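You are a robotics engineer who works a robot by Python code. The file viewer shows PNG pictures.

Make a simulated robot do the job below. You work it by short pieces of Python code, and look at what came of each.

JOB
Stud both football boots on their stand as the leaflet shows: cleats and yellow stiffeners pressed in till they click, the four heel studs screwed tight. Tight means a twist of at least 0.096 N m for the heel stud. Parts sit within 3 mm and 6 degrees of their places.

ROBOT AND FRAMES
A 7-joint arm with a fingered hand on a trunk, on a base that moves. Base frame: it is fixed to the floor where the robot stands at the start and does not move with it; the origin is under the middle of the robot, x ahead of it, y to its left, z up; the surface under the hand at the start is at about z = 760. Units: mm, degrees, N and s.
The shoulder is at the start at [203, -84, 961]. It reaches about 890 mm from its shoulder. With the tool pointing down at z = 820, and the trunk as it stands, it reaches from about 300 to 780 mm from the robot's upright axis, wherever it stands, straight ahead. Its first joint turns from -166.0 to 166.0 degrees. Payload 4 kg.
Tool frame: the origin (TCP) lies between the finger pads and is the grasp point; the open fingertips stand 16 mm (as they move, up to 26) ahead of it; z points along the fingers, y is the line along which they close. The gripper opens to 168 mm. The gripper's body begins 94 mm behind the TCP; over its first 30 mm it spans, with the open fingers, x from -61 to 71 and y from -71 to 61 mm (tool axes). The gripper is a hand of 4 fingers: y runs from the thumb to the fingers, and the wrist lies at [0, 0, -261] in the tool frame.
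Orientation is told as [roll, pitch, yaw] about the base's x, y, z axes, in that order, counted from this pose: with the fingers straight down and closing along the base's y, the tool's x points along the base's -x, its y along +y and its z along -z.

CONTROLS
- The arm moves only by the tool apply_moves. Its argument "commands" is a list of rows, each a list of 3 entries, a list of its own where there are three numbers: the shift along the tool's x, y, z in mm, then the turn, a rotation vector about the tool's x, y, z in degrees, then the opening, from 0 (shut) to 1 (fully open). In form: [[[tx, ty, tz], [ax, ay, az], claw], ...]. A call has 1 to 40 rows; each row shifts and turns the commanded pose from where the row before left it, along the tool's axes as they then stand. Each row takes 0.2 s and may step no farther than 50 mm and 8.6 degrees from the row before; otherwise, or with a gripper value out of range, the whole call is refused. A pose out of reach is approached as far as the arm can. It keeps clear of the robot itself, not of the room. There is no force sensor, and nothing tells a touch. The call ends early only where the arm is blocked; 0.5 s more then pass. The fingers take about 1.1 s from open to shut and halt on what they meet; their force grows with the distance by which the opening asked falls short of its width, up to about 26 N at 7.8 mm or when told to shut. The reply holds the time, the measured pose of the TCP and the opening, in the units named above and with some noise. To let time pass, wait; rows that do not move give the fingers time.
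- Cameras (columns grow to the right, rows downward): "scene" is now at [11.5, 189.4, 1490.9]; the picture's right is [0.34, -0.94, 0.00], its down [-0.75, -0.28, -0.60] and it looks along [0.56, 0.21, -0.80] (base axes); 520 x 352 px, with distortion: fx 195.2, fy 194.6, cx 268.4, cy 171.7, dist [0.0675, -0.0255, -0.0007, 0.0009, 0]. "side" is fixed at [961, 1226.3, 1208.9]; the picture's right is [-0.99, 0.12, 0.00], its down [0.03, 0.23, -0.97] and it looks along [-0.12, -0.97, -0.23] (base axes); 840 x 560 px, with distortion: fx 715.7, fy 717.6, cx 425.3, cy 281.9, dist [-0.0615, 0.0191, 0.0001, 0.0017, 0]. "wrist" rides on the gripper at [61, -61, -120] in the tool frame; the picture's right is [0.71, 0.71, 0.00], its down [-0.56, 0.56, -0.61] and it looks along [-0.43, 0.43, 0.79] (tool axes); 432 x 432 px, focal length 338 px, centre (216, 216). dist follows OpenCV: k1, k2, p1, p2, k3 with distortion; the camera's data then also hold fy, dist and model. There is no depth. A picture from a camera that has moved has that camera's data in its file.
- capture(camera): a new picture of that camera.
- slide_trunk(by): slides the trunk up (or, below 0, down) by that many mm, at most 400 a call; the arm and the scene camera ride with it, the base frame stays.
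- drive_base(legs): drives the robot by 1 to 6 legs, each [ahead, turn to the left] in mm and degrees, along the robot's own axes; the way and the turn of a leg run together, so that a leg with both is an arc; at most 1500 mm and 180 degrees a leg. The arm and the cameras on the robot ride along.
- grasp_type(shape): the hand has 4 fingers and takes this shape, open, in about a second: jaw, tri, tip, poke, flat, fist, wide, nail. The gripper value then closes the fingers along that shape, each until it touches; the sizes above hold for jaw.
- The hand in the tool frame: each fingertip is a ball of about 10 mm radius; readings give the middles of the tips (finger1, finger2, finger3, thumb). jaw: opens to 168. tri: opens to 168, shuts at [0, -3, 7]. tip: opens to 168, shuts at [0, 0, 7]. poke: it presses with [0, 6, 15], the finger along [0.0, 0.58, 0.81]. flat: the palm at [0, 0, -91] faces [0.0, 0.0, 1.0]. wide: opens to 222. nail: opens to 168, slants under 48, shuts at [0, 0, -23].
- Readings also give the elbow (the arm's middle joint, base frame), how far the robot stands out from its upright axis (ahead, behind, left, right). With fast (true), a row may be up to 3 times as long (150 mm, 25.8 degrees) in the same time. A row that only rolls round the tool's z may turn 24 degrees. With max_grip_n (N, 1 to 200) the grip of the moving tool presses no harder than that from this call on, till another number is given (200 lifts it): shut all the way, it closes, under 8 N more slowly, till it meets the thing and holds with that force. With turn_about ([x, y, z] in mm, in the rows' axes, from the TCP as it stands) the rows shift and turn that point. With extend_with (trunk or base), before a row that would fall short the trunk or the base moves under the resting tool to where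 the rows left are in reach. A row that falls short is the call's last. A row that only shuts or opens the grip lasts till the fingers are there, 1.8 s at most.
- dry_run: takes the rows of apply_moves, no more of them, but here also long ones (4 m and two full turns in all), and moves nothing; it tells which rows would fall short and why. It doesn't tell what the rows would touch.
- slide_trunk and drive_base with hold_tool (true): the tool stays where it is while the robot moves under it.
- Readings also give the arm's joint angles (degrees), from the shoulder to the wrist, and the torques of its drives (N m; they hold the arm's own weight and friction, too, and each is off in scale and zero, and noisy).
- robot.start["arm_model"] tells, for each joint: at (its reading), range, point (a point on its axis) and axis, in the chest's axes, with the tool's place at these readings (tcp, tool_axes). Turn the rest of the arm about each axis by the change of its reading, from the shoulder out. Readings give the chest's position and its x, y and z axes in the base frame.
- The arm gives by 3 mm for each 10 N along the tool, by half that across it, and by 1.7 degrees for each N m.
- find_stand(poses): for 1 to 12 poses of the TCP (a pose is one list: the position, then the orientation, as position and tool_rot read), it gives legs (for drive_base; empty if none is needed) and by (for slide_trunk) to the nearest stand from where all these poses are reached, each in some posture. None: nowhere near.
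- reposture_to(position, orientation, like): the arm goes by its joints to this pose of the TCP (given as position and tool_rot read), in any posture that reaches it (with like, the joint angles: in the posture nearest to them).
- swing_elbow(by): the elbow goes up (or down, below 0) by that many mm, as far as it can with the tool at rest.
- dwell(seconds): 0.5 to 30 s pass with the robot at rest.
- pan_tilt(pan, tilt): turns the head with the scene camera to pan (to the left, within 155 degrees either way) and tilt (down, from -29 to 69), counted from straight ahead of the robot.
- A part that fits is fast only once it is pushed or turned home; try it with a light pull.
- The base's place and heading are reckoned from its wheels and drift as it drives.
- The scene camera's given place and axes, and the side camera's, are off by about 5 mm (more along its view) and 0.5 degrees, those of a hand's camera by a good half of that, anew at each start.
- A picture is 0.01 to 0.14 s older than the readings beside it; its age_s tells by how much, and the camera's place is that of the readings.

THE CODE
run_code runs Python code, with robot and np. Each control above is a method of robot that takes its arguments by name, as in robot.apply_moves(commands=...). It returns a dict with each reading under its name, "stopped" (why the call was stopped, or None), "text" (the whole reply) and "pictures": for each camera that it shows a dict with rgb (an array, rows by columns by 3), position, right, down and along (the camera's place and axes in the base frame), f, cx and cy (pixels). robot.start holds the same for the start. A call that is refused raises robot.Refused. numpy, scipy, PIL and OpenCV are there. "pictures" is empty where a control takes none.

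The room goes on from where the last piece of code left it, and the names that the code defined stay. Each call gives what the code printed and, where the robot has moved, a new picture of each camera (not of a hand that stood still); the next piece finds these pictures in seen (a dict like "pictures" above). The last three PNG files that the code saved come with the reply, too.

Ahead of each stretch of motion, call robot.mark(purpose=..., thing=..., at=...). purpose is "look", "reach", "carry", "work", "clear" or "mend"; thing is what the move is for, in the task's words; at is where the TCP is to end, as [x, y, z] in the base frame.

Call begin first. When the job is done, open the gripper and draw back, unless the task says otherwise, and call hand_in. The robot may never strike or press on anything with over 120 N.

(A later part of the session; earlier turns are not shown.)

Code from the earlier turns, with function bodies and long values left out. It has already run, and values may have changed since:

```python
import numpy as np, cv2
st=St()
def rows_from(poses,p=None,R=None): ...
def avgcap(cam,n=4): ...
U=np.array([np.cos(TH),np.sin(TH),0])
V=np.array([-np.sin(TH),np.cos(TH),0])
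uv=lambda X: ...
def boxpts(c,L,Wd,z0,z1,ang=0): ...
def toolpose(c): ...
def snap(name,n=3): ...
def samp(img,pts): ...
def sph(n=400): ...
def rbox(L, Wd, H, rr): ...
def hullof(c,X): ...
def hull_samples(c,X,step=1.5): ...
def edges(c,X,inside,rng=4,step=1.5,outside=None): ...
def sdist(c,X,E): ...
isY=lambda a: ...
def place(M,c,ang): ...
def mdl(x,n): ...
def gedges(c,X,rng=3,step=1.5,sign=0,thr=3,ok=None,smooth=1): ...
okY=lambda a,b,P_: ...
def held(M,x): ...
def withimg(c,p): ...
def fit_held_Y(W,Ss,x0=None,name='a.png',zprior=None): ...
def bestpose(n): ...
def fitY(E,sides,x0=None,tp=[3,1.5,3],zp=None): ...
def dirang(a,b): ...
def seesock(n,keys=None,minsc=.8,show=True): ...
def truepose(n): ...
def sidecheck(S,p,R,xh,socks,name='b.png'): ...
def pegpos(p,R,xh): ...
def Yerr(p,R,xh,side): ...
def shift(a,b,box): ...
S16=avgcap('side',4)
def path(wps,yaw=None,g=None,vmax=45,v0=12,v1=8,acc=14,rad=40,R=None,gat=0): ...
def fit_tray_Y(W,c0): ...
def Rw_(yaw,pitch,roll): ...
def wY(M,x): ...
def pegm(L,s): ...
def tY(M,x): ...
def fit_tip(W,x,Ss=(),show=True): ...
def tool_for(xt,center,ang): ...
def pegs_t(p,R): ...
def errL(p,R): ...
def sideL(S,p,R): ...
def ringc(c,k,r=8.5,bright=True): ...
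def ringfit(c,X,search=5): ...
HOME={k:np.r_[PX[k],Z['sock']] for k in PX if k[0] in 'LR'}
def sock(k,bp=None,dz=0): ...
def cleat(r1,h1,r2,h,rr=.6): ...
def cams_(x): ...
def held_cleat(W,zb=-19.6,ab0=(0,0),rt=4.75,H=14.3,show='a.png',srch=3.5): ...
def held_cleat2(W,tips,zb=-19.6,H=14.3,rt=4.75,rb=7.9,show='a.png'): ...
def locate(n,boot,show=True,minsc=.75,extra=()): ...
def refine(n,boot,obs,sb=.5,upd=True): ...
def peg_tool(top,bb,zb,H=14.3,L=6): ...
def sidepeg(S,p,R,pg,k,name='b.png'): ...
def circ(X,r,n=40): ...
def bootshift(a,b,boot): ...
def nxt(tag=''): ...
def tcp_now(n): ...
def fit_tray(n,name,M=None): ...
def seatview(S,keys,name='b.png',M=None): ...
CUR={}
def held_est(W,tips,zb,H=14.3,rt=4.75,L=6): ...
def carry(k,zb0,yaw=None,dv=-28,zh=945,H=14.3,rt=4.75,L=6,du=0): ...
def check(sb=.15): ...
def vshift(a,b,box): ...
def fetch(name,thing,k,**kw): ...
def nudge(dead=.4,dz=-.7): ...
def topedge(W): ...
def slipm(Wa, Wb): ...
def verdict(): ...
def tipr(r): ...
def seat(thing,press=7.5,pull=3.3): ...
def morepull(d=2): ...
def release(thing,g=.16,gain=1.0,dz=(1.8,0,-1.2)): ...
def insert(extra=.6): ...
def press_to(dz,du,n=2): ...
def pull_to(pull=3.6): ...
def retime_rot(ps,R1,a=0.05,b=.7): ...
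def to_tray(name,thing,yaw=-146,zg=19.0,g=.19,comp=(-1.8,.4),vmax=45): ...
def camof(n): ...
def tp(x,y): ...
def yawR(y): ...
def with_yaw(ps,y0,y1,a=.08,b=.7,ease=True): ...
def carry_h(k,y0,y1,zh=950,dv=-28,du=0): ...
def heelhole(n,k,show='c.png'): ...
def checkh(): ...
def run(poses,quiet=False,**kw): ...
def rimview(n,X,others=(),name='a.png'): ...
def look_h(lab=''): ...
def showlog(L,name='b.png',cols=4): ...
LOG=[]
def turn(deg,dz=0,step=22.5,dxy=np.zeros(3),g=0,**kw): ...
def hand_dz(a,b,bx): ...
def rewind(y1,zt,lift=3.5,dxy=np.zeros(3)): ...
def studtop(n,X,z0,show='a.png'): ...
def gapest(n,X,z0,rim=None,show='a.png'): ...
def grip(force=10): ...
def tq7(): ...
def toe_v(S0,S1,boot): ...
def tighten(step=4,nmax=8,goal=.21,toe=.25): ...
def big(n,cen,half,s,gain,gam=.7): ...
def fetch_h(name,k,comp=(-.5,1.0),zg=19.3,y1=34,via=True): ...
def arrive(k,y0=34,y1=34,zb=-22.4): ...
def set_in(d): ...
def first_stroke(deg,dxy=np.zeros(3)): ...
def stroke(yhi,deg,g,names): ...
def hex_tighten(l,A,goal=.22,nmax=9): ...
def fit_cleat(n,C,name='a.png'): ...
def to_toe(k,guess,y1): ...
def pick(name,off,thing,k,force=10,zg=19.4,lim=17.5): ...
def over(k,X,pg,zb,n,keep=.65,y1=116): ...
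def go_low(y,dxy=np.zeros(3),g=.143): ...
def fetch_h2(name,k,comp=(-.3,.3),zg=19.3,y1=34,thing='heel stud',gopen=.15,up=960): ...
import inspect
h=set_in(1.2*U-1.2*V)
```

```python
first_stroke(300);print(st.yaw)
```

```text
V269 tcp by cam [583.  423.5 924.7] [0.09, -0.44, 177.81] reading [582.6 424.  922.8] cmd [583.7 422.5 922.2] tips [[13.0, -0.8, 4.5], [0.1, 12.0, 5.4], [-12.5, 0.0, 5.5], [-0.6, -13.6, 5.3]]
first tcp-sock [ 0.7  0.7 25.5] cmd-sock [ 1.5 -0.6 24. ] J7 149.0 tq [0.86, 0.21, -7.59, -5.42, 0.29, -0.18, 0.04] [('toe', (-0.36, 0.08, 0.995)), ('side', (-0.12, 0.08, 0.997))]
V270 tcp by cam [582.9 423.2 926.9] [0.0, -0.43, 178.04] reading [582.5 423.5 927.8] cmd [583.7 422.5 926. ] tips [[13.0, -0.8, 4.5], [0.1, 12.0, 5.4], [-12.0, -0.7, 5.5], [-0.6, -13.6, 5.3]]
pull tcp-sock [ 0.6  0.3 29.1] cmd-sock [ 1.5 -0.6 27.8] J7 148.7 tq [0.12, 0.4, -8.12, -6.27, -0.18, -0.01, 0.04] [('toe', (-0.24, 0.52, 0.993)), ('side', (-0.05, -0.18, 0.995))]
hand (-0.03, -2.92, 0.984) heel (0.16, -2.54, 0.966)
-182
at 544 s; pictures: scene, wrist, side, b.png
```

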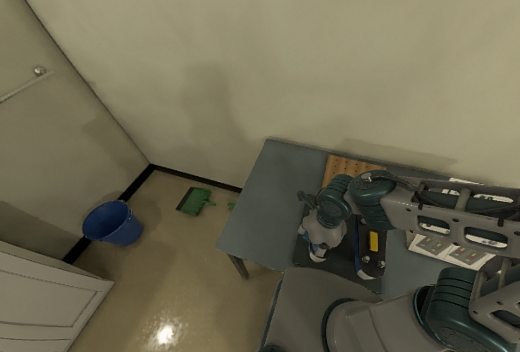

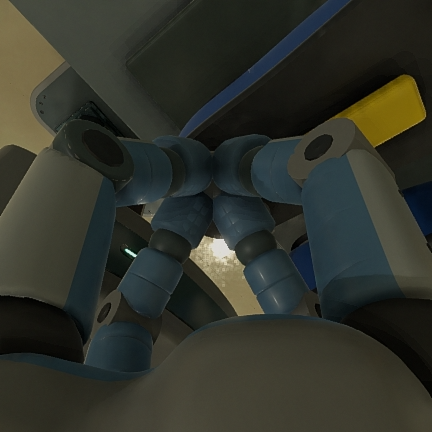

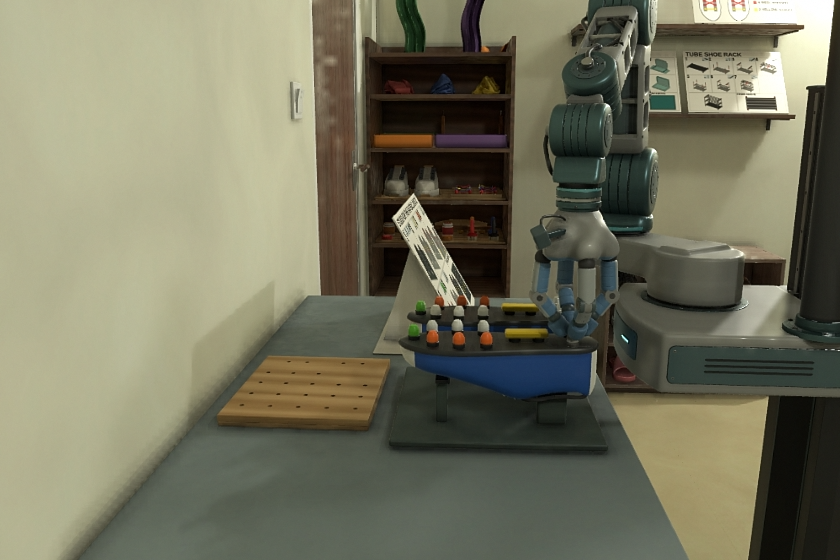

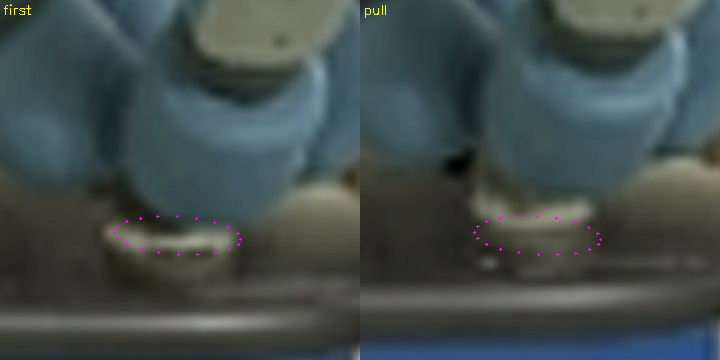

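```python
robot.mark(purpose='work',thing='heel stud',at=(CUR['X']+[0,0,21.5]).tolist())
run([(st.p+[0,0,-2.6],st.R,0)],quiet=True); names=[]; g=4.5
for i in range(2):
    g,t=stroke(128,315,g-.62,names); g-=.62
    if tq7()>.13: break
print(g);showlog(LOG[-4:])
```

```text
V271 tcp by cam [584.5 423.4 922.3] [-0.05, -0.14, 128.44] reading [583.1 422.6 922.6] cmd [583.7 422.5 921.7] tips [[19.4, -0.5, 6.9], [-0.3, 19.4, 5.4], [-18.5, -0.4, 7.2], [0.5, -18.1, 7.2]]
rewound tcp-sock [ 1.6 -0.1 24.2] cmd-sock [ 1.5 -0.6 23.5] J7 -156.2 tq [-0.1, -0.05, -5.72, -5.35, 0.1, -0.11, 0.09] [('toe', (0.05, 0.19, 0.997)), ('side', (-0.08, 0.08, 0.997))]
gap 4.07 axis-sock [ 0.5 -0.2] axis-tcp [-1.2 -0.2] 64
tips [11.9 15.  14.9 13. ]
V272 tcp by cam [584.1 424.  922.4] [0.02, -0.23, 172.7] reading [583.5 424.3 923.2] cmd [583.  422.4 921.1] tips [[11.6, -0.2, 5.8], [-0.1, 13.4, 5.7], [-12.8, 0.6, 4.2], [-0.2, -11.7, 4.4]]
stroke tcp-sock [ 1.6  1.1 24.5] cmd-sock [ 0.9 -0.7 22.9] J7 153.9 tq [0.63, 0.05, -7.9, -5.41, 0.08, -0.05, 0.09] [('toe', (-0.34, 0.08, 0.996)), ('side', (-0.11, 0.05, 0.997))]
   -> tq7 0.09 toe (-0.38, -0.11, 0.995)
V273 tcp by cam [584.9 421.6 922.9] [0.26, -0.04, 128.21] reading [584.2 423.7 923.1] cmd [583.  422.4 920.7] tips [[19.1, 0.0, 6.9], [0.0, 18.2, 6.0], [-18.4, -0.3, 5.3], [0.6, -19.1, 6.6]]
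rewound tcp-sock [ 2.4 -0.4 24.8] cmd-sock [ 0.9 -0.7 22.4] J7 -156.2 tq [0.35, 0.2, -5.08, -5.21, 0.04, -0.08, 0.08] [('toe', (-0.37, 0.15, 0.996)), ('side', (-0.09, 0.12, 0.997))]
gap 3.62 axis-sock [ 1.5 -0.1] axis-tcp [-0.9  0.2] 70
tips [12.1 13.6 15.6 12.9]
V274 tcp by cam [585.2 423.4 922.4] [-0.2, -0.28, 172.85] reading [582.8 422.5 924.5] cmd [582.5 422.5 920.1] tips [[12.1, -0.3, 6.5], [0.2, 13.7, 5.9], [-13.6, -0.2, 6.6], [-0.3, -12.0, 5.9]]
stroke tcp-sock [ 1.8 -0.1 25.2] cmd-sock [ 0.3 -0.5 21.8] J7 153.6 tq [0.06, 0.11, -7.63, -5.71, 0.26, 0.02, 0.09] [('toe', (-0.42, 0.01, 0.996)), ('side', (-0.11, -0.01, 0.997))]
   -> tq7 0.09 toe (-0.19, -0.3, 0.993)
2.999844740055165
at 562 s; pictures: scene, wrist, side, a.png, b.png
```

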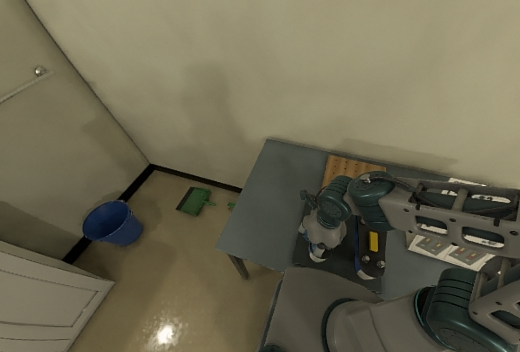

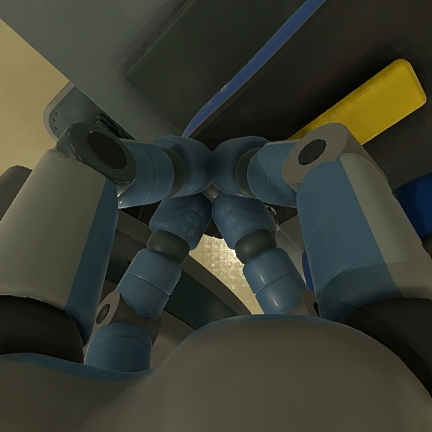

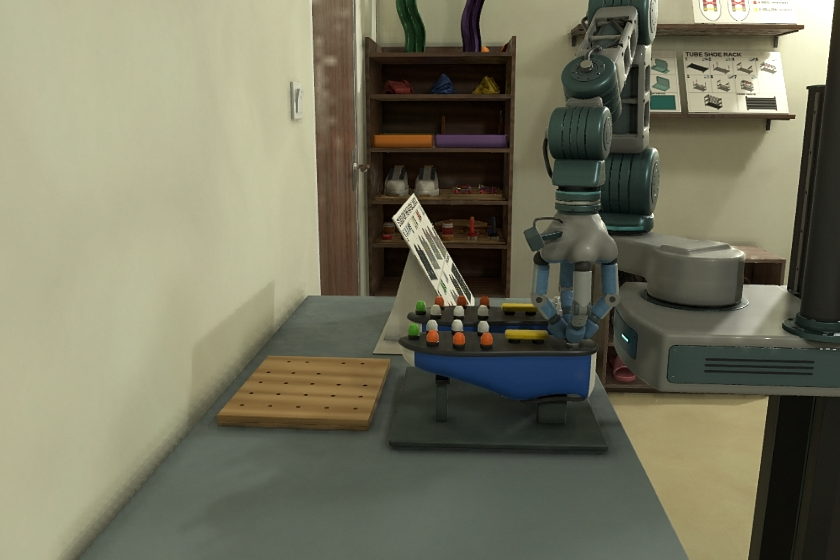

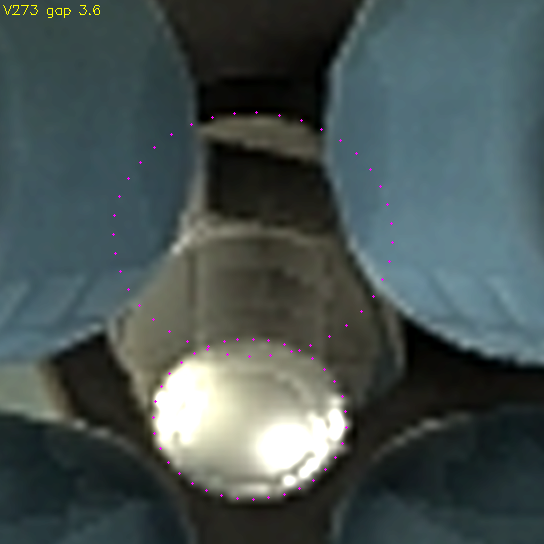

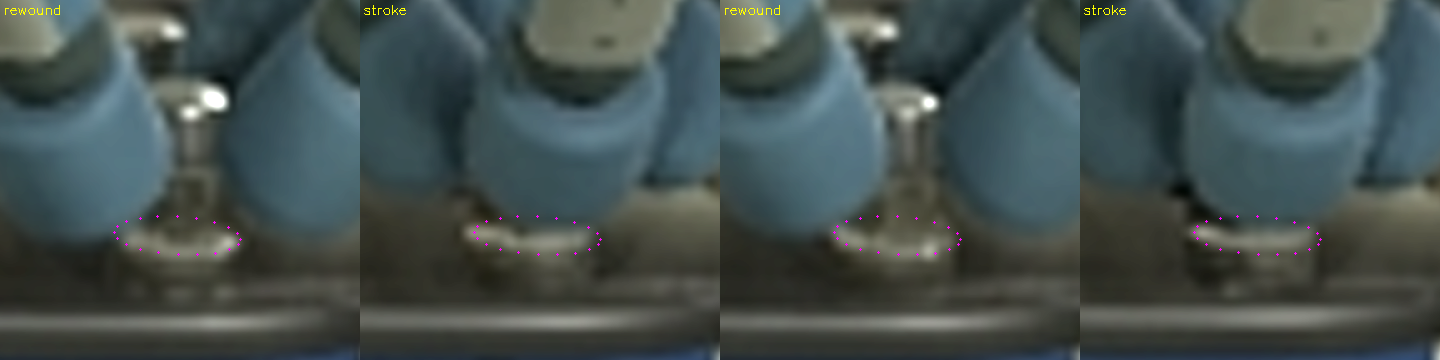

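```python
g,t=stroke(128,315,g-.3,names); g-=.62
print(g);showlog(LOG[-2:])
```

```text
V275 tcp by cam [584.7 423.5 923.2] [0.07, 0.11, 128.09] reading [584.3 423.4 922. ] cmd [582.5 422.5 920.5] tips [[19.0, -0.4, 6.2], [-0.2, 18.7, 7.2], [-19.1, 0.1, 5.9], [-0.1, -19.4, 6.6]]
rewound tcp-sock [ 2.3  0.4 24.3] cmd-sock [ 0.3 -0.5 22.3] J7 -155.8 tq [0.07, -0.16, -5.45, -5.39, 0.12, 0.02, 0.07] [('toe', (-0.42, 0.24, 0.996)), ('side', (-0.08, 0.2, 0.997))]
gap 2.9 axis-sock [ 1.2 -0.2] axis-tcp [-1.1 -0.6] 70
tips [13.1 14.5 14.6 12.9]
V276 tcp by cam [582.7 421.  923.1] [-0.09, -0.52, 172.88] reading [583.2 423.8 923.1] cmd [581.8 422.2 919.9] tips [[12.1, 0.3, 5.8], [0.0, 11.8, 6.0], [-12.6, 0.2, 6.6], [-0.1, -12.9, 5.8]]
stroke tcp-sock [ 0.8 -0.7 24.8] cmd-sock [-0.4 -0.9 21.7] J7 153.3 tq [1.0, 1.53, -7.69, -6.31, 0.78, -0.21, 0.12] [('toe', (-0.48, 0.23, 0.995)), ('side', (-0.13, 0.16, 0.997))]
   -> tq7 0.12 toe (-0.18, -0.27, 0.993)
2.2771874386480437
at 571 s; pictures: scene, wrist, side, a.png, b.png
```

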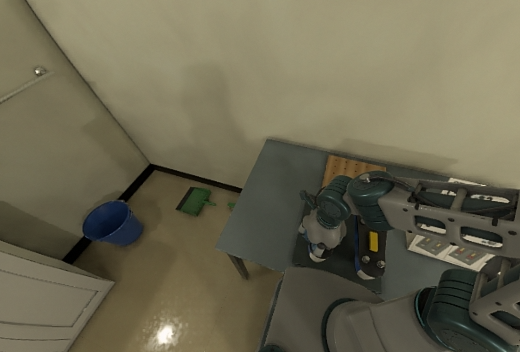

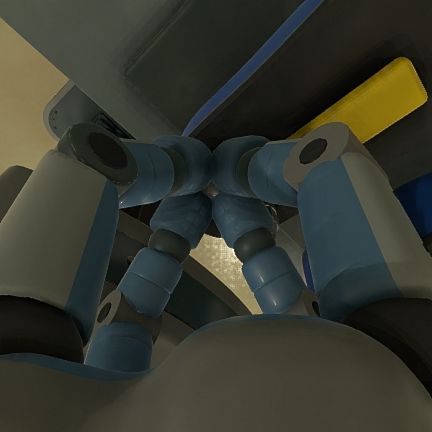

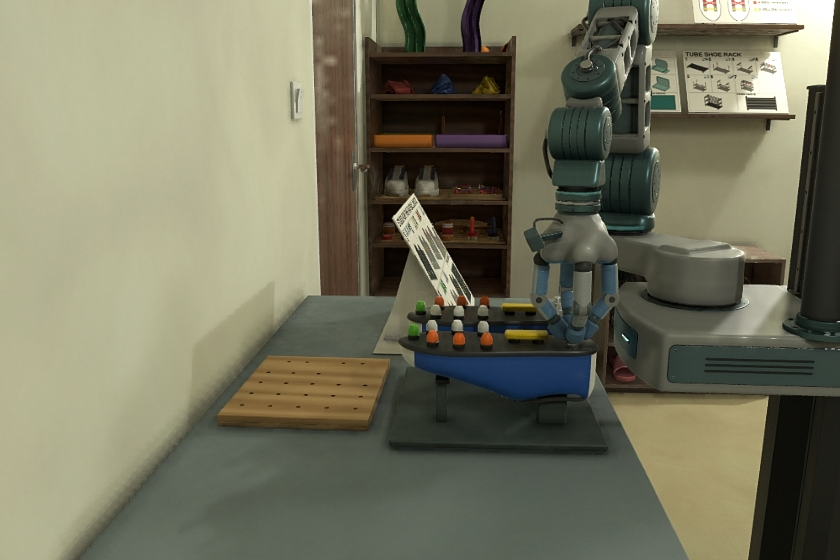

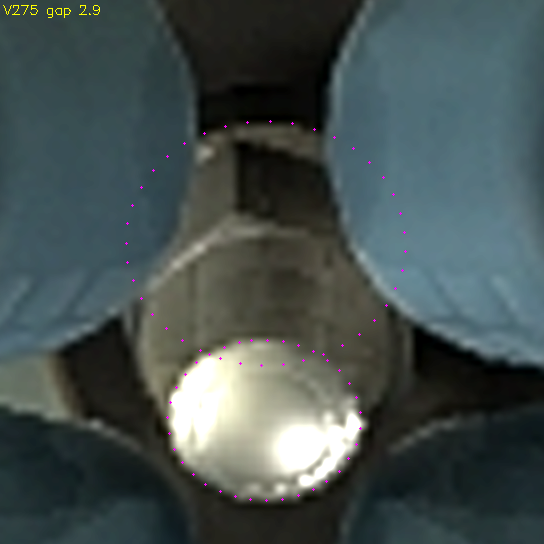

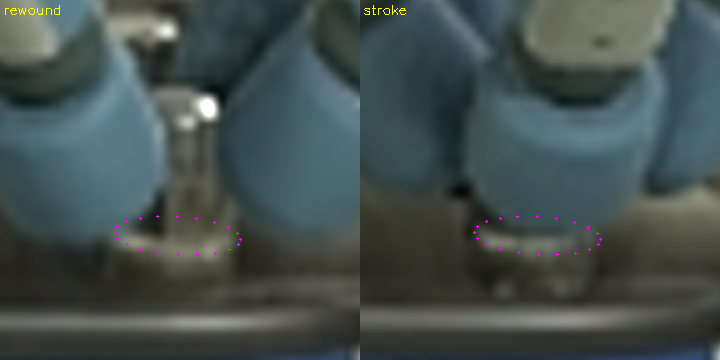

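```python
g,t=stroke(128,271,2.2,names)
print(g,st.yaw);showlog(LOG[-2:])
```

```text
V277 tcp by cam [584.4 423.5 924.5] [0.25, -0.03, 128.18] reading [584.7 424.2 924.7] cmd [581.8 422.2 920. ] tips [[19.0, -0.2, 6.3], [-0.2, 19.9, 6.3], [-18.1, 0.1, 5.5], [0.3, -18.7, 7.1]]
rewound tcp-sock [ 2.4  0.8 26.4] cmd-sock [-0.4 -0.9 21.8] J7 -156.0 tq [0.53, -0.24, -5.55, -5.25, 0.09, 0.01, 0.08] [('toe', (-0.55, 0.27, 0.996)), ('side', (-0.11, 0.35, 0.995))]
gap 3.0 axis-sock [1.2 0.5] axis-tcp [-1.2 -0.3] 67
tips [11.  12.6 14.2 11.1]
V278 tcp by cam [583.2 424.4 926.1] [-0.21, 0.17, -143.3] reading [582.5 423.4 925. ] cmd [581.1 422.  919.4] tips [[10.2, -0.2, 6.2], [-0.2, 12.4, 6.3], [-13.1, -1.0, 6.7], [0.6, -11.1, 5.6]]
stroke tcp-sock [ 0.7  0.9 27.3] cmd-sock [-1.1 -1.1 21.2] J7 110.9 tq [0.42, 0.36, -5.21, -3.72, 0.18, 0.05, 0.13] [('toe', (-0.38, 0.5, 0.993)), ('side', (-0.15, 0.41, 0.994))]
   -> tq7 0.13 toe (-0.08, -0.17, 0.996)
3.0020574440578596 -143
at 580 s; pictures: scene, wrist, side, a.png, b.png
```

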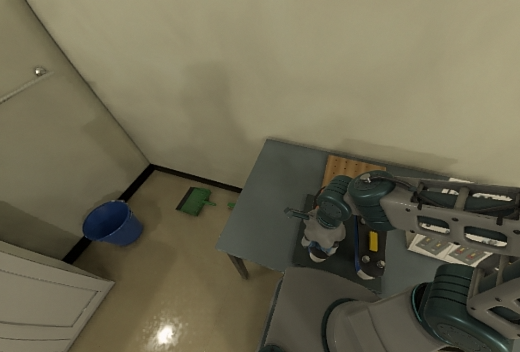

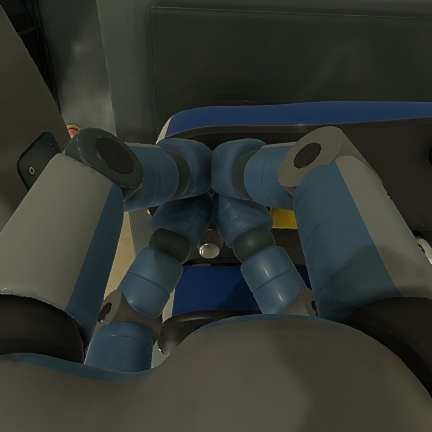

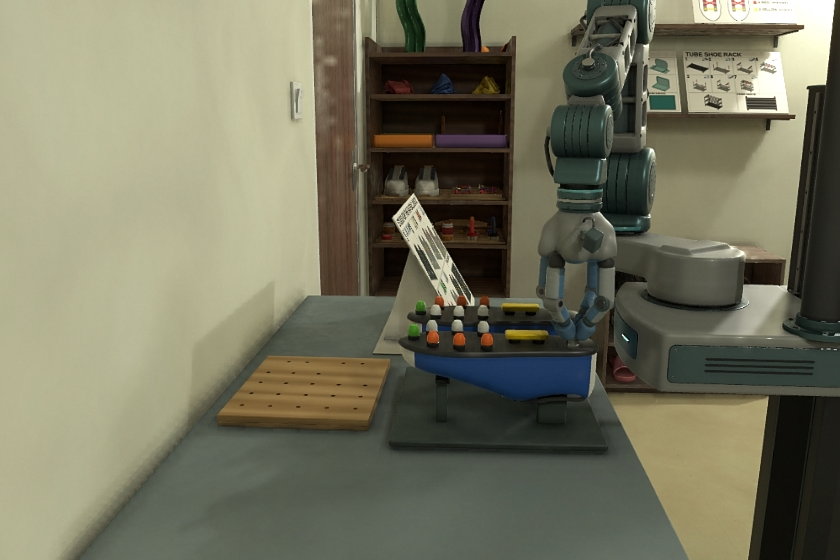

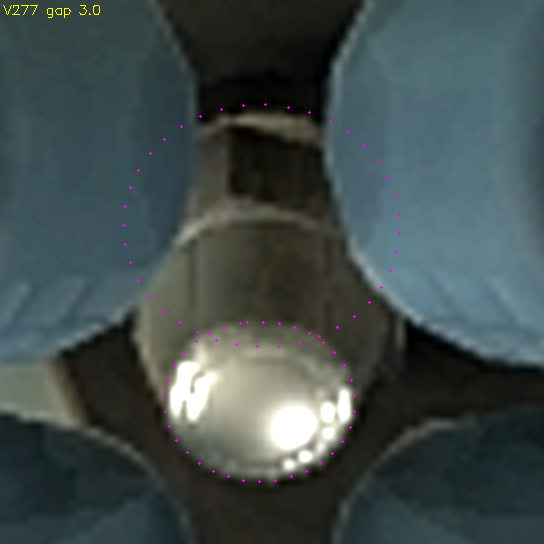

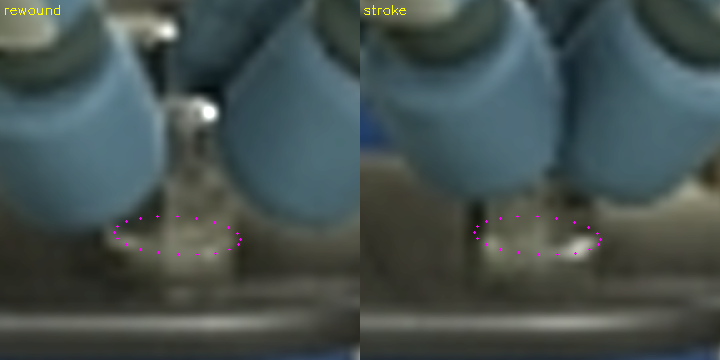

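```python
st.p[2]+=3.0
l,A=go_low(-143)
```

```text
V279 tcp by cam [583.  423.2 912.4] [-0.18, 0.17, -143.13] reading [584.1 422.4 911.2] cmd [581.1 422.  911.5] tips [[22.6, 0.3, 7.1], [0.2, 21.4, 7.4], [-20.6, -0.2, 6.2], [0.1, -21.4, 7.0]]
low tcp-sock [ 1.4 -0.3 13.6] cmd-sock [-1.1 -1.1 13.3] J7 110.5 tq [-0.17, 0.31, -7.56, -5.61, -0.03, -0.02, 0.03] [('toe', (-0.35, 0.48, 0.992)), ('side', (-0.14, 0.39, 0.995))]
gap 1.56 axis-sock [1.1 0.3] axis-tcp [-0.3  0.6] 65
at 582 s; pictures: scene, wrist, side, a.png, b.png
```

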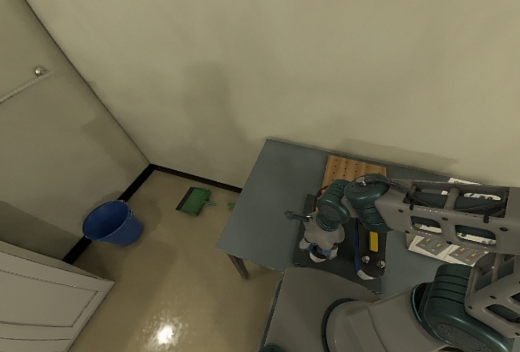

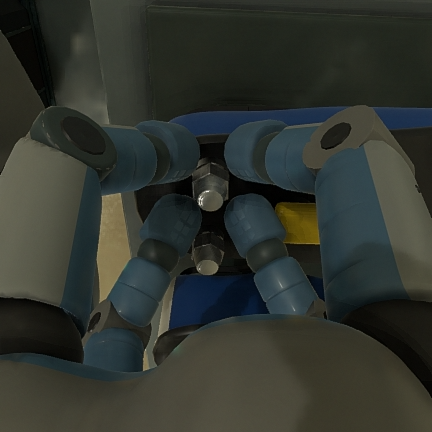

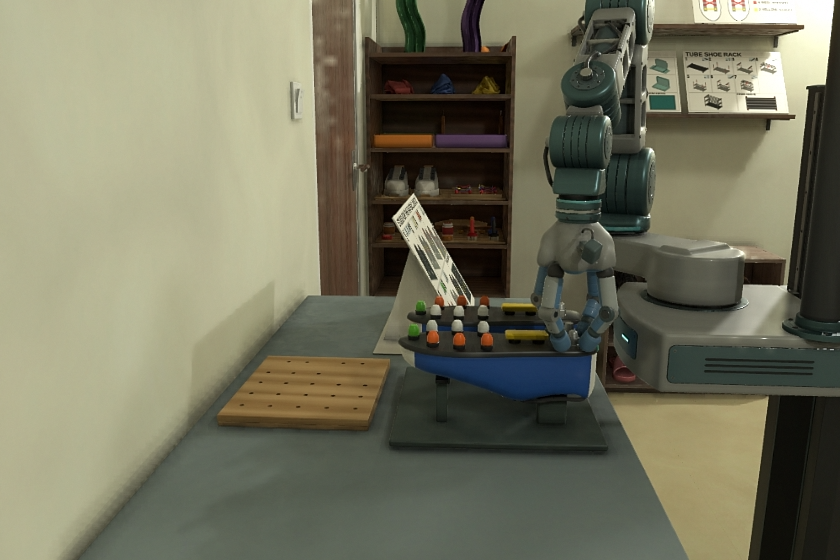

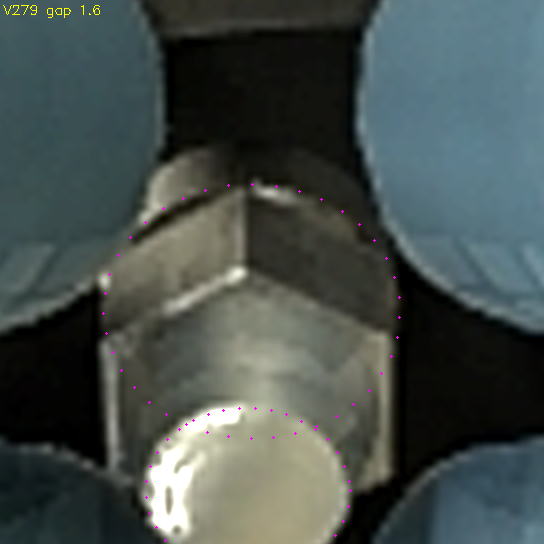

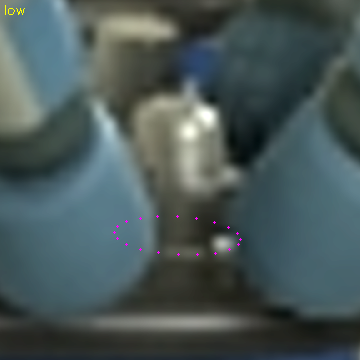

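```python
o=hex_tighten(l,A);print(o,st.yaw)
```

```text
[[14.4, 0.2, 6.0], [-0.2, 15.3, 5.8], [-16.3, 0.2, 6.3], [-0.1, -16.0, 6.3]] 0.03
V280 tcp by cam [584.5 423.8 911. ] [-0.19, 0.31, -143.03] reading [582.3 423.9 911.7] cmd [581.1 422.  909.5] tips [[14.4, 0.2, 6.0], [-0.2, 15.3, 5.8], [-16.3, 0.2, 6.3], [-0.1, -16.0, 6.3]]
hexgrip tcp-sock [ 1.3  0.8 13.1] cmd-sock [-1.1 -1.1 11.3] J7 110.6 tq [0.06, 0.03, -6.47, -4.24, -0.22, 0.19, 0.05] [('toe', (-0.16, 0.63, 0.992)), ('side', (-0.16, 0.45, 0.994))]
4 tq7 0.16 J7 114.3 toe (0.54, -0.42, 0.993)
6.5 tq7 0.19 J7 116.5 toe (0.48, -0.46, 0.994)
9.0 tq7 0.21 J7 118.9 toe (0.5, -0.43, 0.994)
11.5 tq7 0.26 J7 121.5 toe (0.52, -0.46, 0.993)
V281 tcp by cam [583.7 423.3 911.4] [-0.29, 0.08, -154.41] reading [582.1 424.3 911.7] cmd [581.1 422.  909.5] tips [[14.4, 0.2, 6.0], [-0.2, 15.3, 5.8], [-16.3, 0.2, 6.3], [-0.1, -16.0, 6.3]]
tight tcp-sock [ 0.7  0.7 13.3] cmd-sock [-1.1 -1.1 11.3] J7 121.5 tq [0.9, 0.49, -6.55, -4.05, 0.33, 0.23, 0.26] [('toe', (0.37, 0.17, 0.995)), ('side', (-0.07, 0.11, 0.999))]
[0.16, 0.19, 0.21, 0.26] -154.5
at 587 s; pictures: scene, wrist, side, b.png
```

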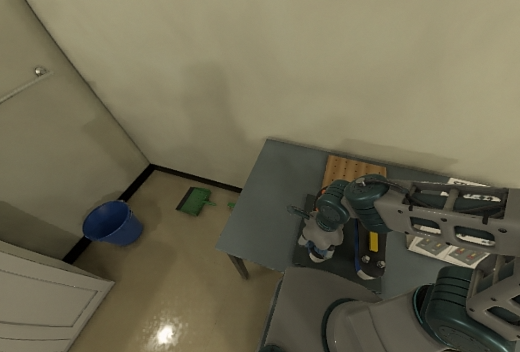

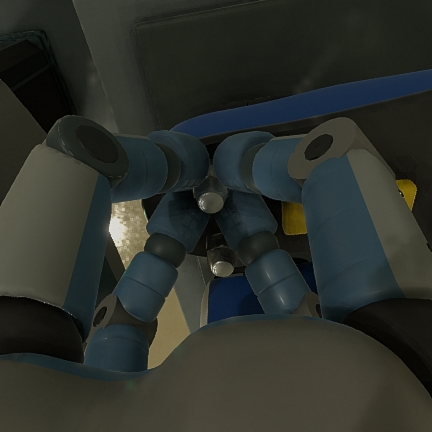

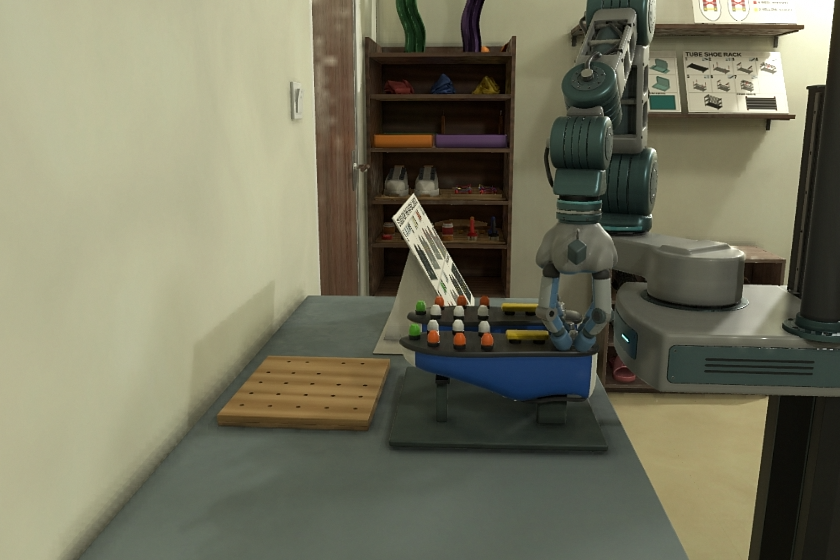

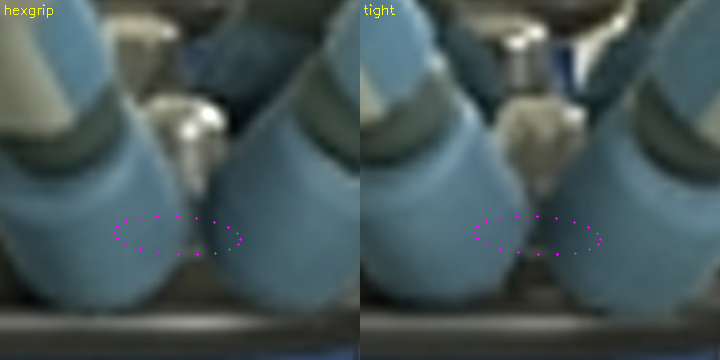

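```python
S=avgcap('side',8)
print(bootshift(S16,S,'L'))
print([shift(S16,S,b) for b in ((402,312,416,328),(498,298,545,314))])
print(uv(HOME['Lg']), st.last['fingertips'], st.yaw)
```

```text
[('toe', (-0.02, -0.97, 0.946)), ('side', (0.13, -0.61, 0.996)), ('heel', (0.08, 0.01, 0.986))]
[(0.24, -0.05, 0.96), (-0.37, -0.6, 0.931)]
[805.3 395.5 897. ] [[14.4, 0.2, 6.0], [-0.2, 15.3, 5.8], [-16.3, 0.2, 6.3], [-0.1, -16.0, 6.3]] -154.5
at 587 s; pictures: none, as the robot has not moved
```

```python
def to_toe2(k,guess,y1,g0):
    robot.mark(purpose='clear',thing='heel stud',at=(st.p+[0,0,40]).tolist())
    run([(st.p+[0,0,2],st.R,g0)],quiet=True)
    T=guess+[0,0,20]+1.0*U;p0=st.p.copy()
    robot.mark(purpose='reach',thing='football boot',at=T.tolist())
    ps=path([np.r_[p0[:2],955],np.r_[T[:2],955],T],v0=8,v1=3,acc=7,rad=25,g=.165,gat=3,vmax=26)
    ps,fast=with_yaw(ps,st.yaw,y1,a=.12,b=.85)
    for p in ps[:5]+ps[-4:]: print(uv(p[0]),p[2])
    d=robot.dry_run(commands=rows_from(ps))['text'];assert d.startswith('every'),d
    r=run(ps,fast=bool(fast));n=nxt();snap(n);C,ne=fit_cleat(n,guess);p,R=tcp_now(n);print('cleat-home',uv(C-HOME[k]),'cleat-tcp',uv(C-p),ne);return n,C
print(uv(st.p))
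st.p=st.p+1.5*U+1.3*V   # re-sync my reckoning with the measured pose (no motion)
n,C=to_toe2('Lg',HOME['Lg']+[0,0,1.2]+.3*U-3.3*V,-101,.118)
```

```text
[581.1 422.  909.5]
rows 15 turn/row 5.9
[582.6 423.3 919. ] 0.118
[582.7 423.3 933.1] 0.118
[591.4 422.1 950.9] 0.118
[614.7 418.8 955. ] 0.165
[638.9 415.5 955. ] 0.165
[802.8 392.7 945.6] 0.165
[806.6 392.2 930.4] 0.165
[806.6 392.2 921. ] 0.165
[806.6 392.2 918.2] 0.165
t 591.4 pos [862.3, 242.0, 918.4] rot [-0.4, 0.0, -101.1] gap 27.9 stop None | cmd [863.3 243.2 918.2] [   0.    0. -101.]
  q [44.3, -80.9, 21.6, 107.4, -0.2, 51.3, 35.0] tq [0.52, -0.22, -11.85, -5.68, -0.01, -0.07, 0.05] chest z 1100.6
V282 tcp by cam [806.2 391.9 919.3] [-0.3, -0.13, -100.98] reading [805.8 390.9 918.4] cmd [806.6 392.2 918.2] tips [[22.8, -0.2, 7.5], [-0.2, 22.0, 6.3], [-22.7, 0.0, 5.6], [0.7, -22.8, 6.9]]
cleat-home [ 0.  -4.6  1.2] cleat-tcp [ -0.7  -0.5 -20.6] 99
at 591 s; pictures: scene, wrist, side, a.png
```

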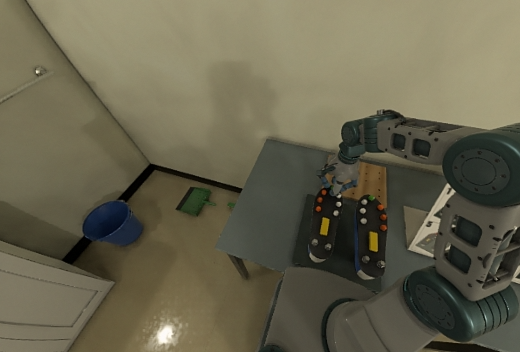

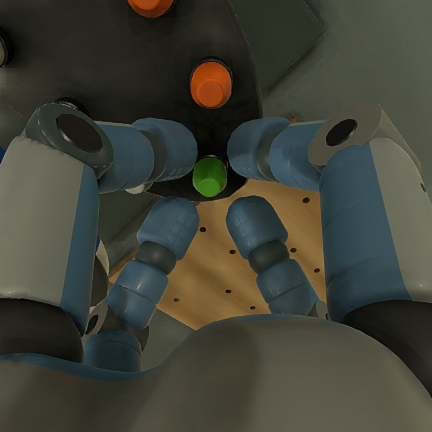

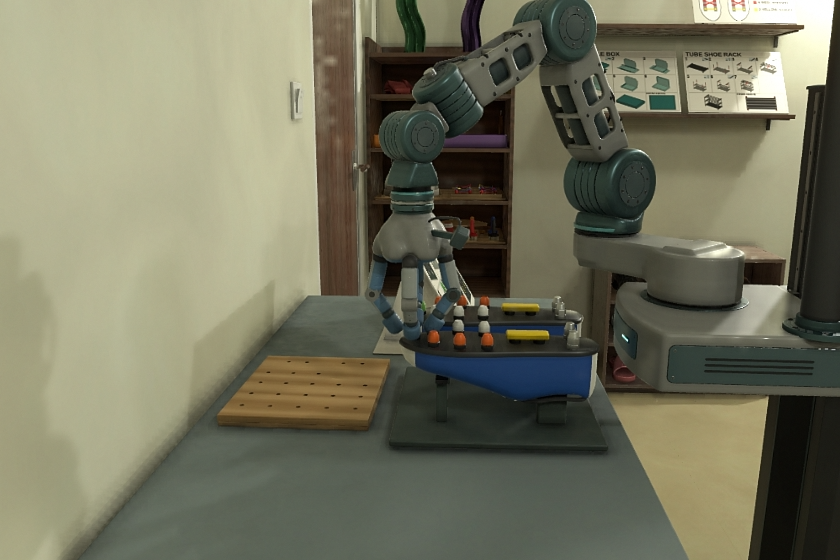

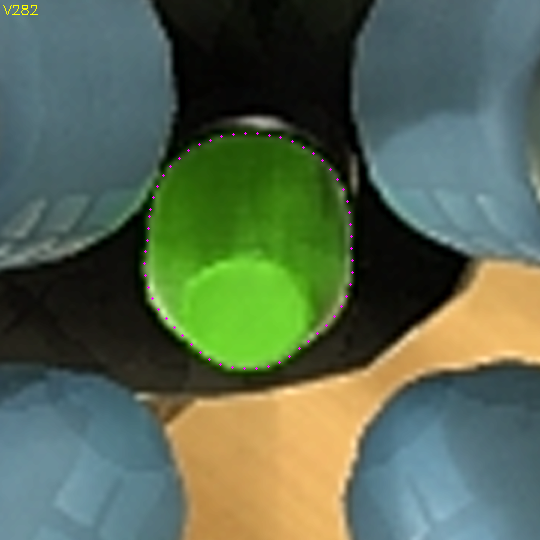

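```python
robot.mark(purpose='mend',thing='football boot',at=(HOME['Lg']+[0,0,18.5]).tolist())
p1=st.p-.7*U-.5*V+[0,0,-3.2]
run([(p1,st.R,.135),(p1,st.R,0)],max_grip_n=10,quiet=True)
run([(p1+1.5*V,st.R,0),(p1+3.1*V,st.R,0),(p1+4.3*V,st.R,0)],quiet=True)
n=nxt();snap(n);p,R=tcp_now(n);print(uv(p-HOME['Lg']))
S=avgcap('side',8);print(bootshift(S16,S,'L'))
```

```text
V283 tcp by cam [805.7 395.7 915.5] [-0.28, -0.06, -101.12] reading [805.2 395.3 914.7] cmd [805.9 396.  915. ] tips [[15.1, 0.0, 6.1], [-0.5, 14.2, 5.8], [-14.9, -0.4, 6.1], [-0.1, -15.1, 5.7]]
[ 0.2  0.  18. ]
[('toe', (-0.39, 0.05, 0.835)), ('side', (-0.07, 0.06, 0.998)), ('heel', (-0.32, -0.12, 0.991))]
at 594 s; pictures: scene, wrist, side
```

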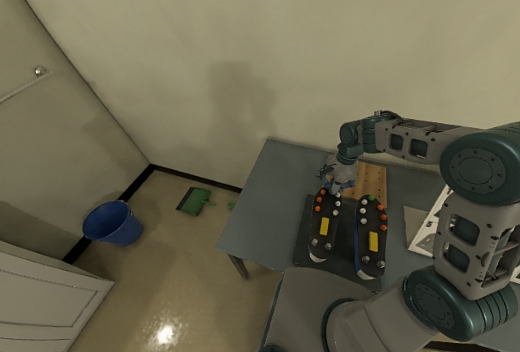

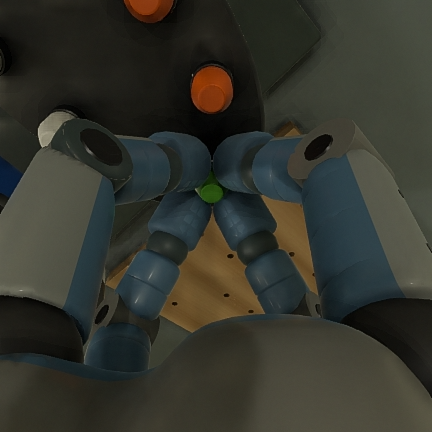

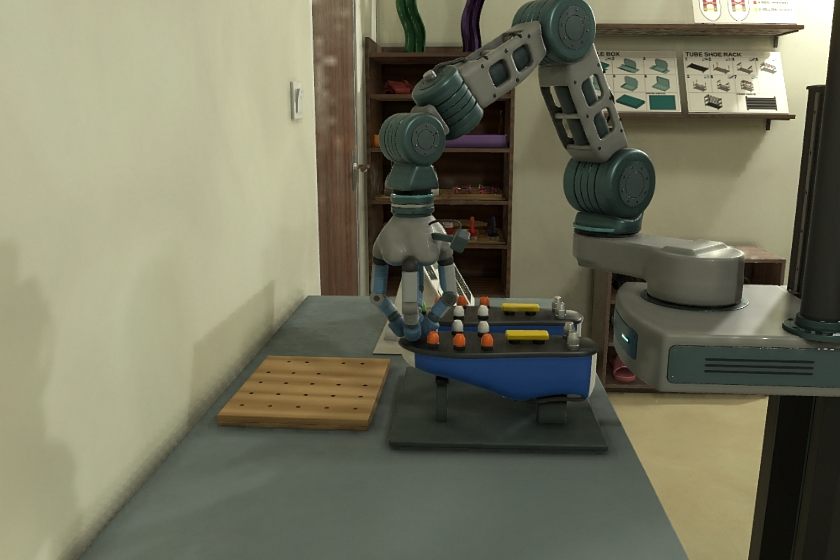

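```python
p0=st.p.copy();T=np.r_[(p0-25*U-40*V)[:2],1075]
robot.mark(purpose='clear',thing='football boot',at=T.tolist())
ps=[(p0+[0,0,.5],st.R,.16)]
zs=[(6,0,.16),(18,0,.17),(38,.03,.25),(64,.15,.42),(92,.38,.6),(118,.62,.78),(140,.83,.92),(154,.96,1),(160,1,1)]
for dz,f,gg in zs: ps.append((np.r_[(p0+(T-p0)*f)[:2],p0[2]+dz],st.R,gg))
print(robot.dry_run(commands=rows_from(ps))['text'])
r=run(ps)
S=avgcap('side',8);print(bootshift(S16,S,'L'));print([shift(S16,S,b) for b in ((402,312,416,328),(498,298,545,314))])
from PIL import Image
im=Image.fromarray(np.clip(S['rgb'],0,255).astype(np.uint8)).crop((385,280,615,420)).resize((1380,840),Image.BICUBIC);im.save('a.png')
C_=avgcap('scene',8)
im=Image.fromarray(np.clip(C_['rgb'].astype(float)*1.5,0,255).astype(np.uint8)).crop((285,165,405,290)).resize((960,1000),Image.BICUBIC);im.save('b.png')
```

```text
every row is in reach
fingertips at the last pose, as now bent (base frame): [[834.0, 226.0, 1069.0], [845.0, 209.0, 1069.0], [829.0, 197.0, 1069.0], [817.0, 214.0, 1069.0]]
t 597.0 pos [829.7, 212.6, 1073.2] rot [-0.3, 0.1, -101.1] gap 167.2 stop None | cmd [ 831.6  212.1 1075. ] [   0.    0. -101.]
  q [43.7, -77.6, 1.8, 100.7, -0.5, 77.8, 32.6] tq [-0.36, 0.37, -8.1, -6.97, 0.06, 0.05, 0.01] chest z 1100.6
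[('toe', (-0.9, -0.19, 0.932)), ('side', (-0.09, 0.13, 0.998)), ('heel', (-0.62, -0.25, 0.988))]
[(0.23, -0.05, 0.937), (0.53, 0.03, 0.991)]
at 597 s; pictures: scene, wrist, side, a.png, b.png
```

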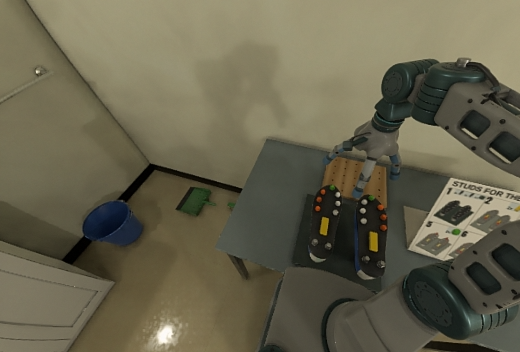

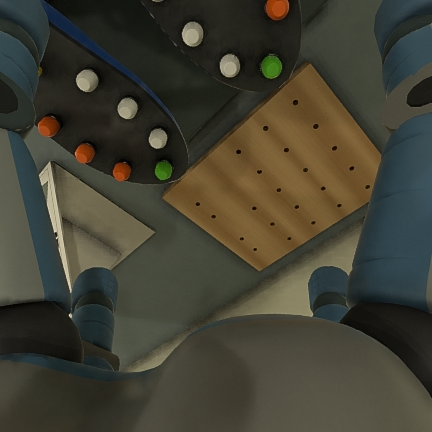

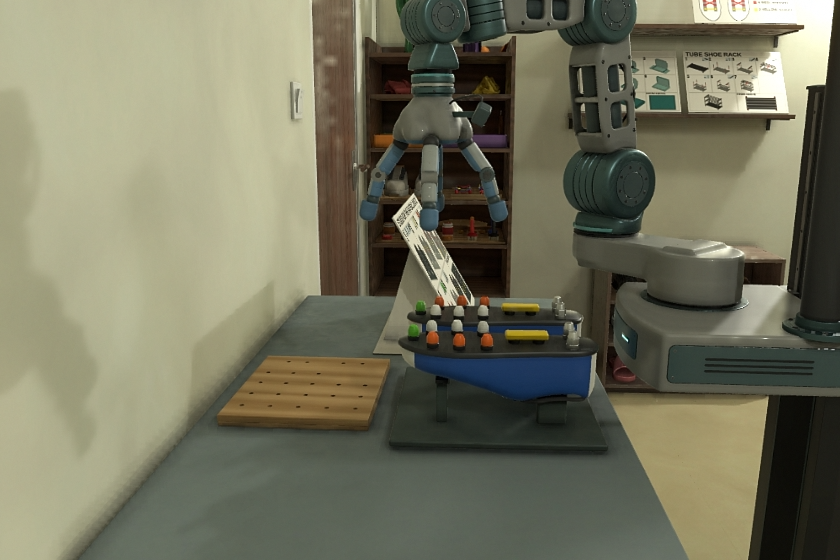

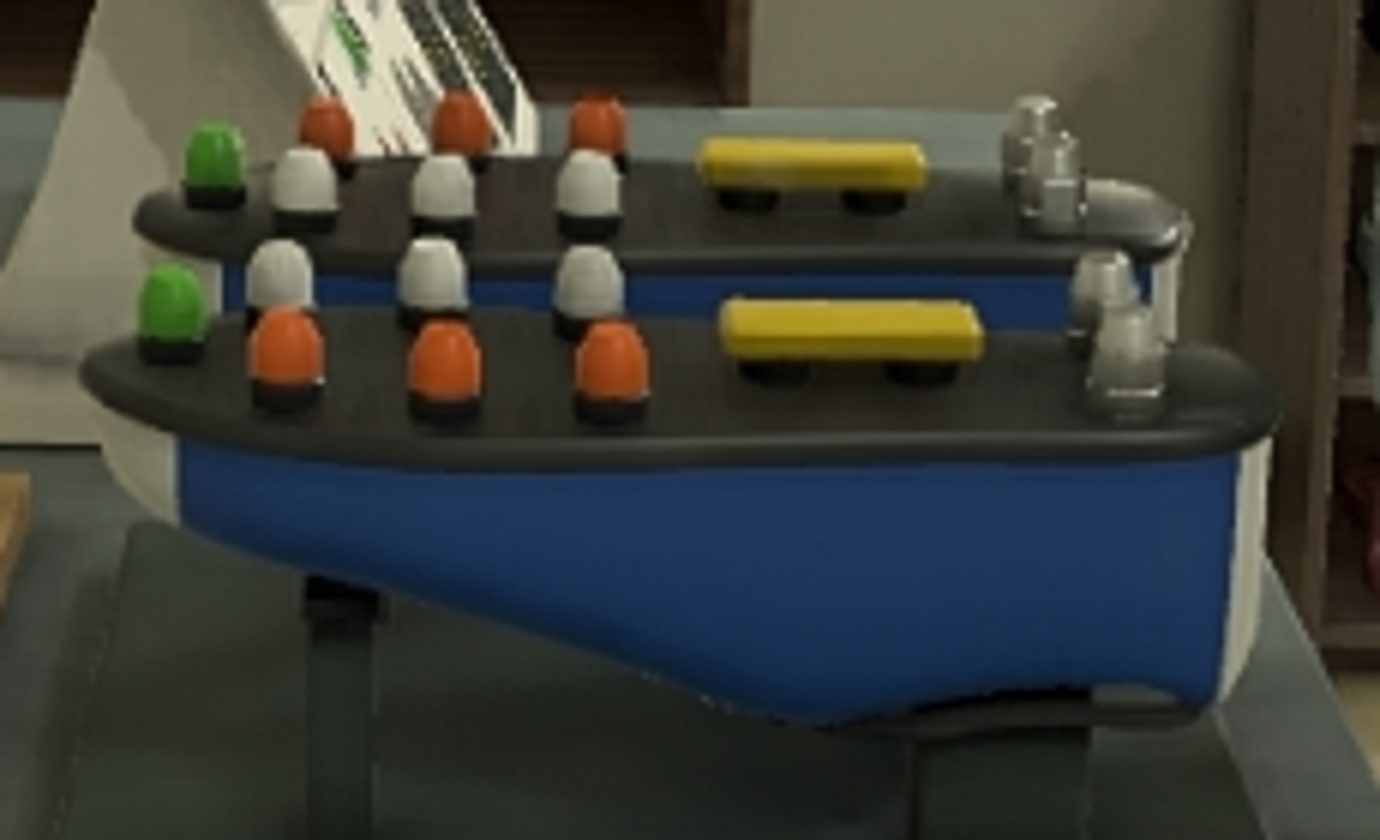

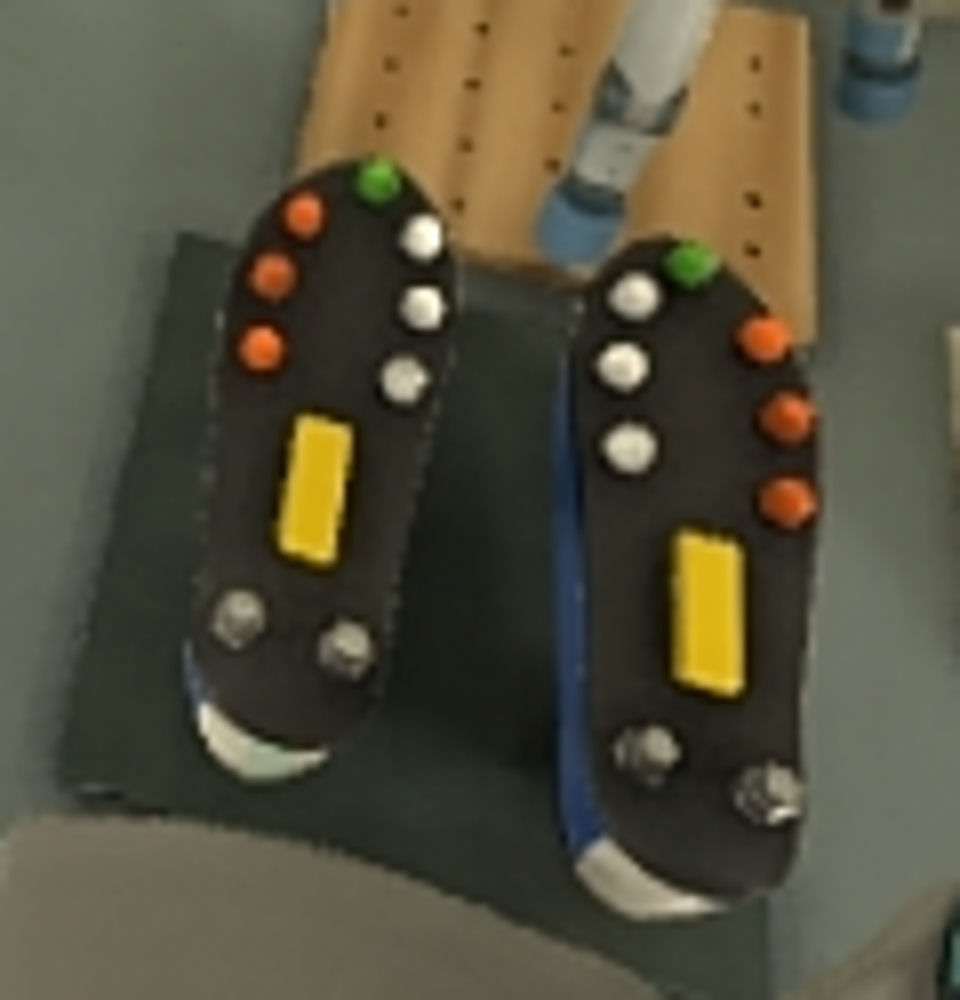

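```python
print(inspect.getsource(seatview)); print(list(HOME.keys()))
import os,glob
print(sorted(glob.glob('*.png'))[:60])
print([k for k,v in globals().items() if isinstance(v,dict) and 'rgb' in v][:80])
try:
    seatview(S,[k for k in HOME if k[0]=='L'])
except Exception as e: print(e)
im=Image.fromarray(np.clip(robot.start['pictures']['scene']['rgb'],0,255).astype(np.uint8)).resize((1560,1056),Image.BICUBIC);im.save('c.png')
```

```text
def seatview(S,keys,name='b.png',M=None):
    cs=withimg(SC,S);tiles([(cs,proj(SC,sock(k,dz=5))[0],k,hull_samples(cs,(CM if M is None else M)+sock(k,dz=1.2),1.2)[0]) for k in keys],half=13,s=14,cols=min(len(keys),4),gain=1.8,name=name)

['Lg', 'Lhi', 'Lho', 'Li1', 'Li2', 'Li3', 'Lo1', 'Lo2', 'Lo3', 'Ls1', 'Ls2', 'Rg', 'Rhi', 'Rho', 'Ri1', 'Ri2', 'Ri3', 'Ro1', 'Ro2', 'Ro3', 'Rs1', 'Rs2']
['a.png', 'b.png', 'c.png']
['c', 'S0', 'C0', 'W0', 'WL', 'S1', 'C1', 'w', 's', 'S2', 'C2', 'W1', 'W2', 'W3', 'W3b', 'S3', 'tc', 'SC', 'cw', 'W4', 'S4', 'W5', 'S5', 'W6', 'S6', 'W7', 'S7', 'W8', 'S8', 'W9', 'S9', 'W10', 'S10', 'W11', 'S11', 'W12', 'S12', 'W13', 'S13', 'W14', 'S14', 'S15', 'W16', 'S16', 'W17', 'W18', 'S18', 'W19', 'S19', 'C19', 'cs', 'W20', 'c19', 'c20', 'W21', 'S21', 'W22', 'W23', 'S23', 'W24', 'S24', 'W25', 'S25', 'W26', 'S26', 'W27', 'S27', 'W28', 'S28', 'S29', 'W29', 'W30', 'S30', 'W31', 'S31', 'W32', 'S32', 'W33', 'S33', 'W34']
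at 597 s; pictures: b.png, c.png
```

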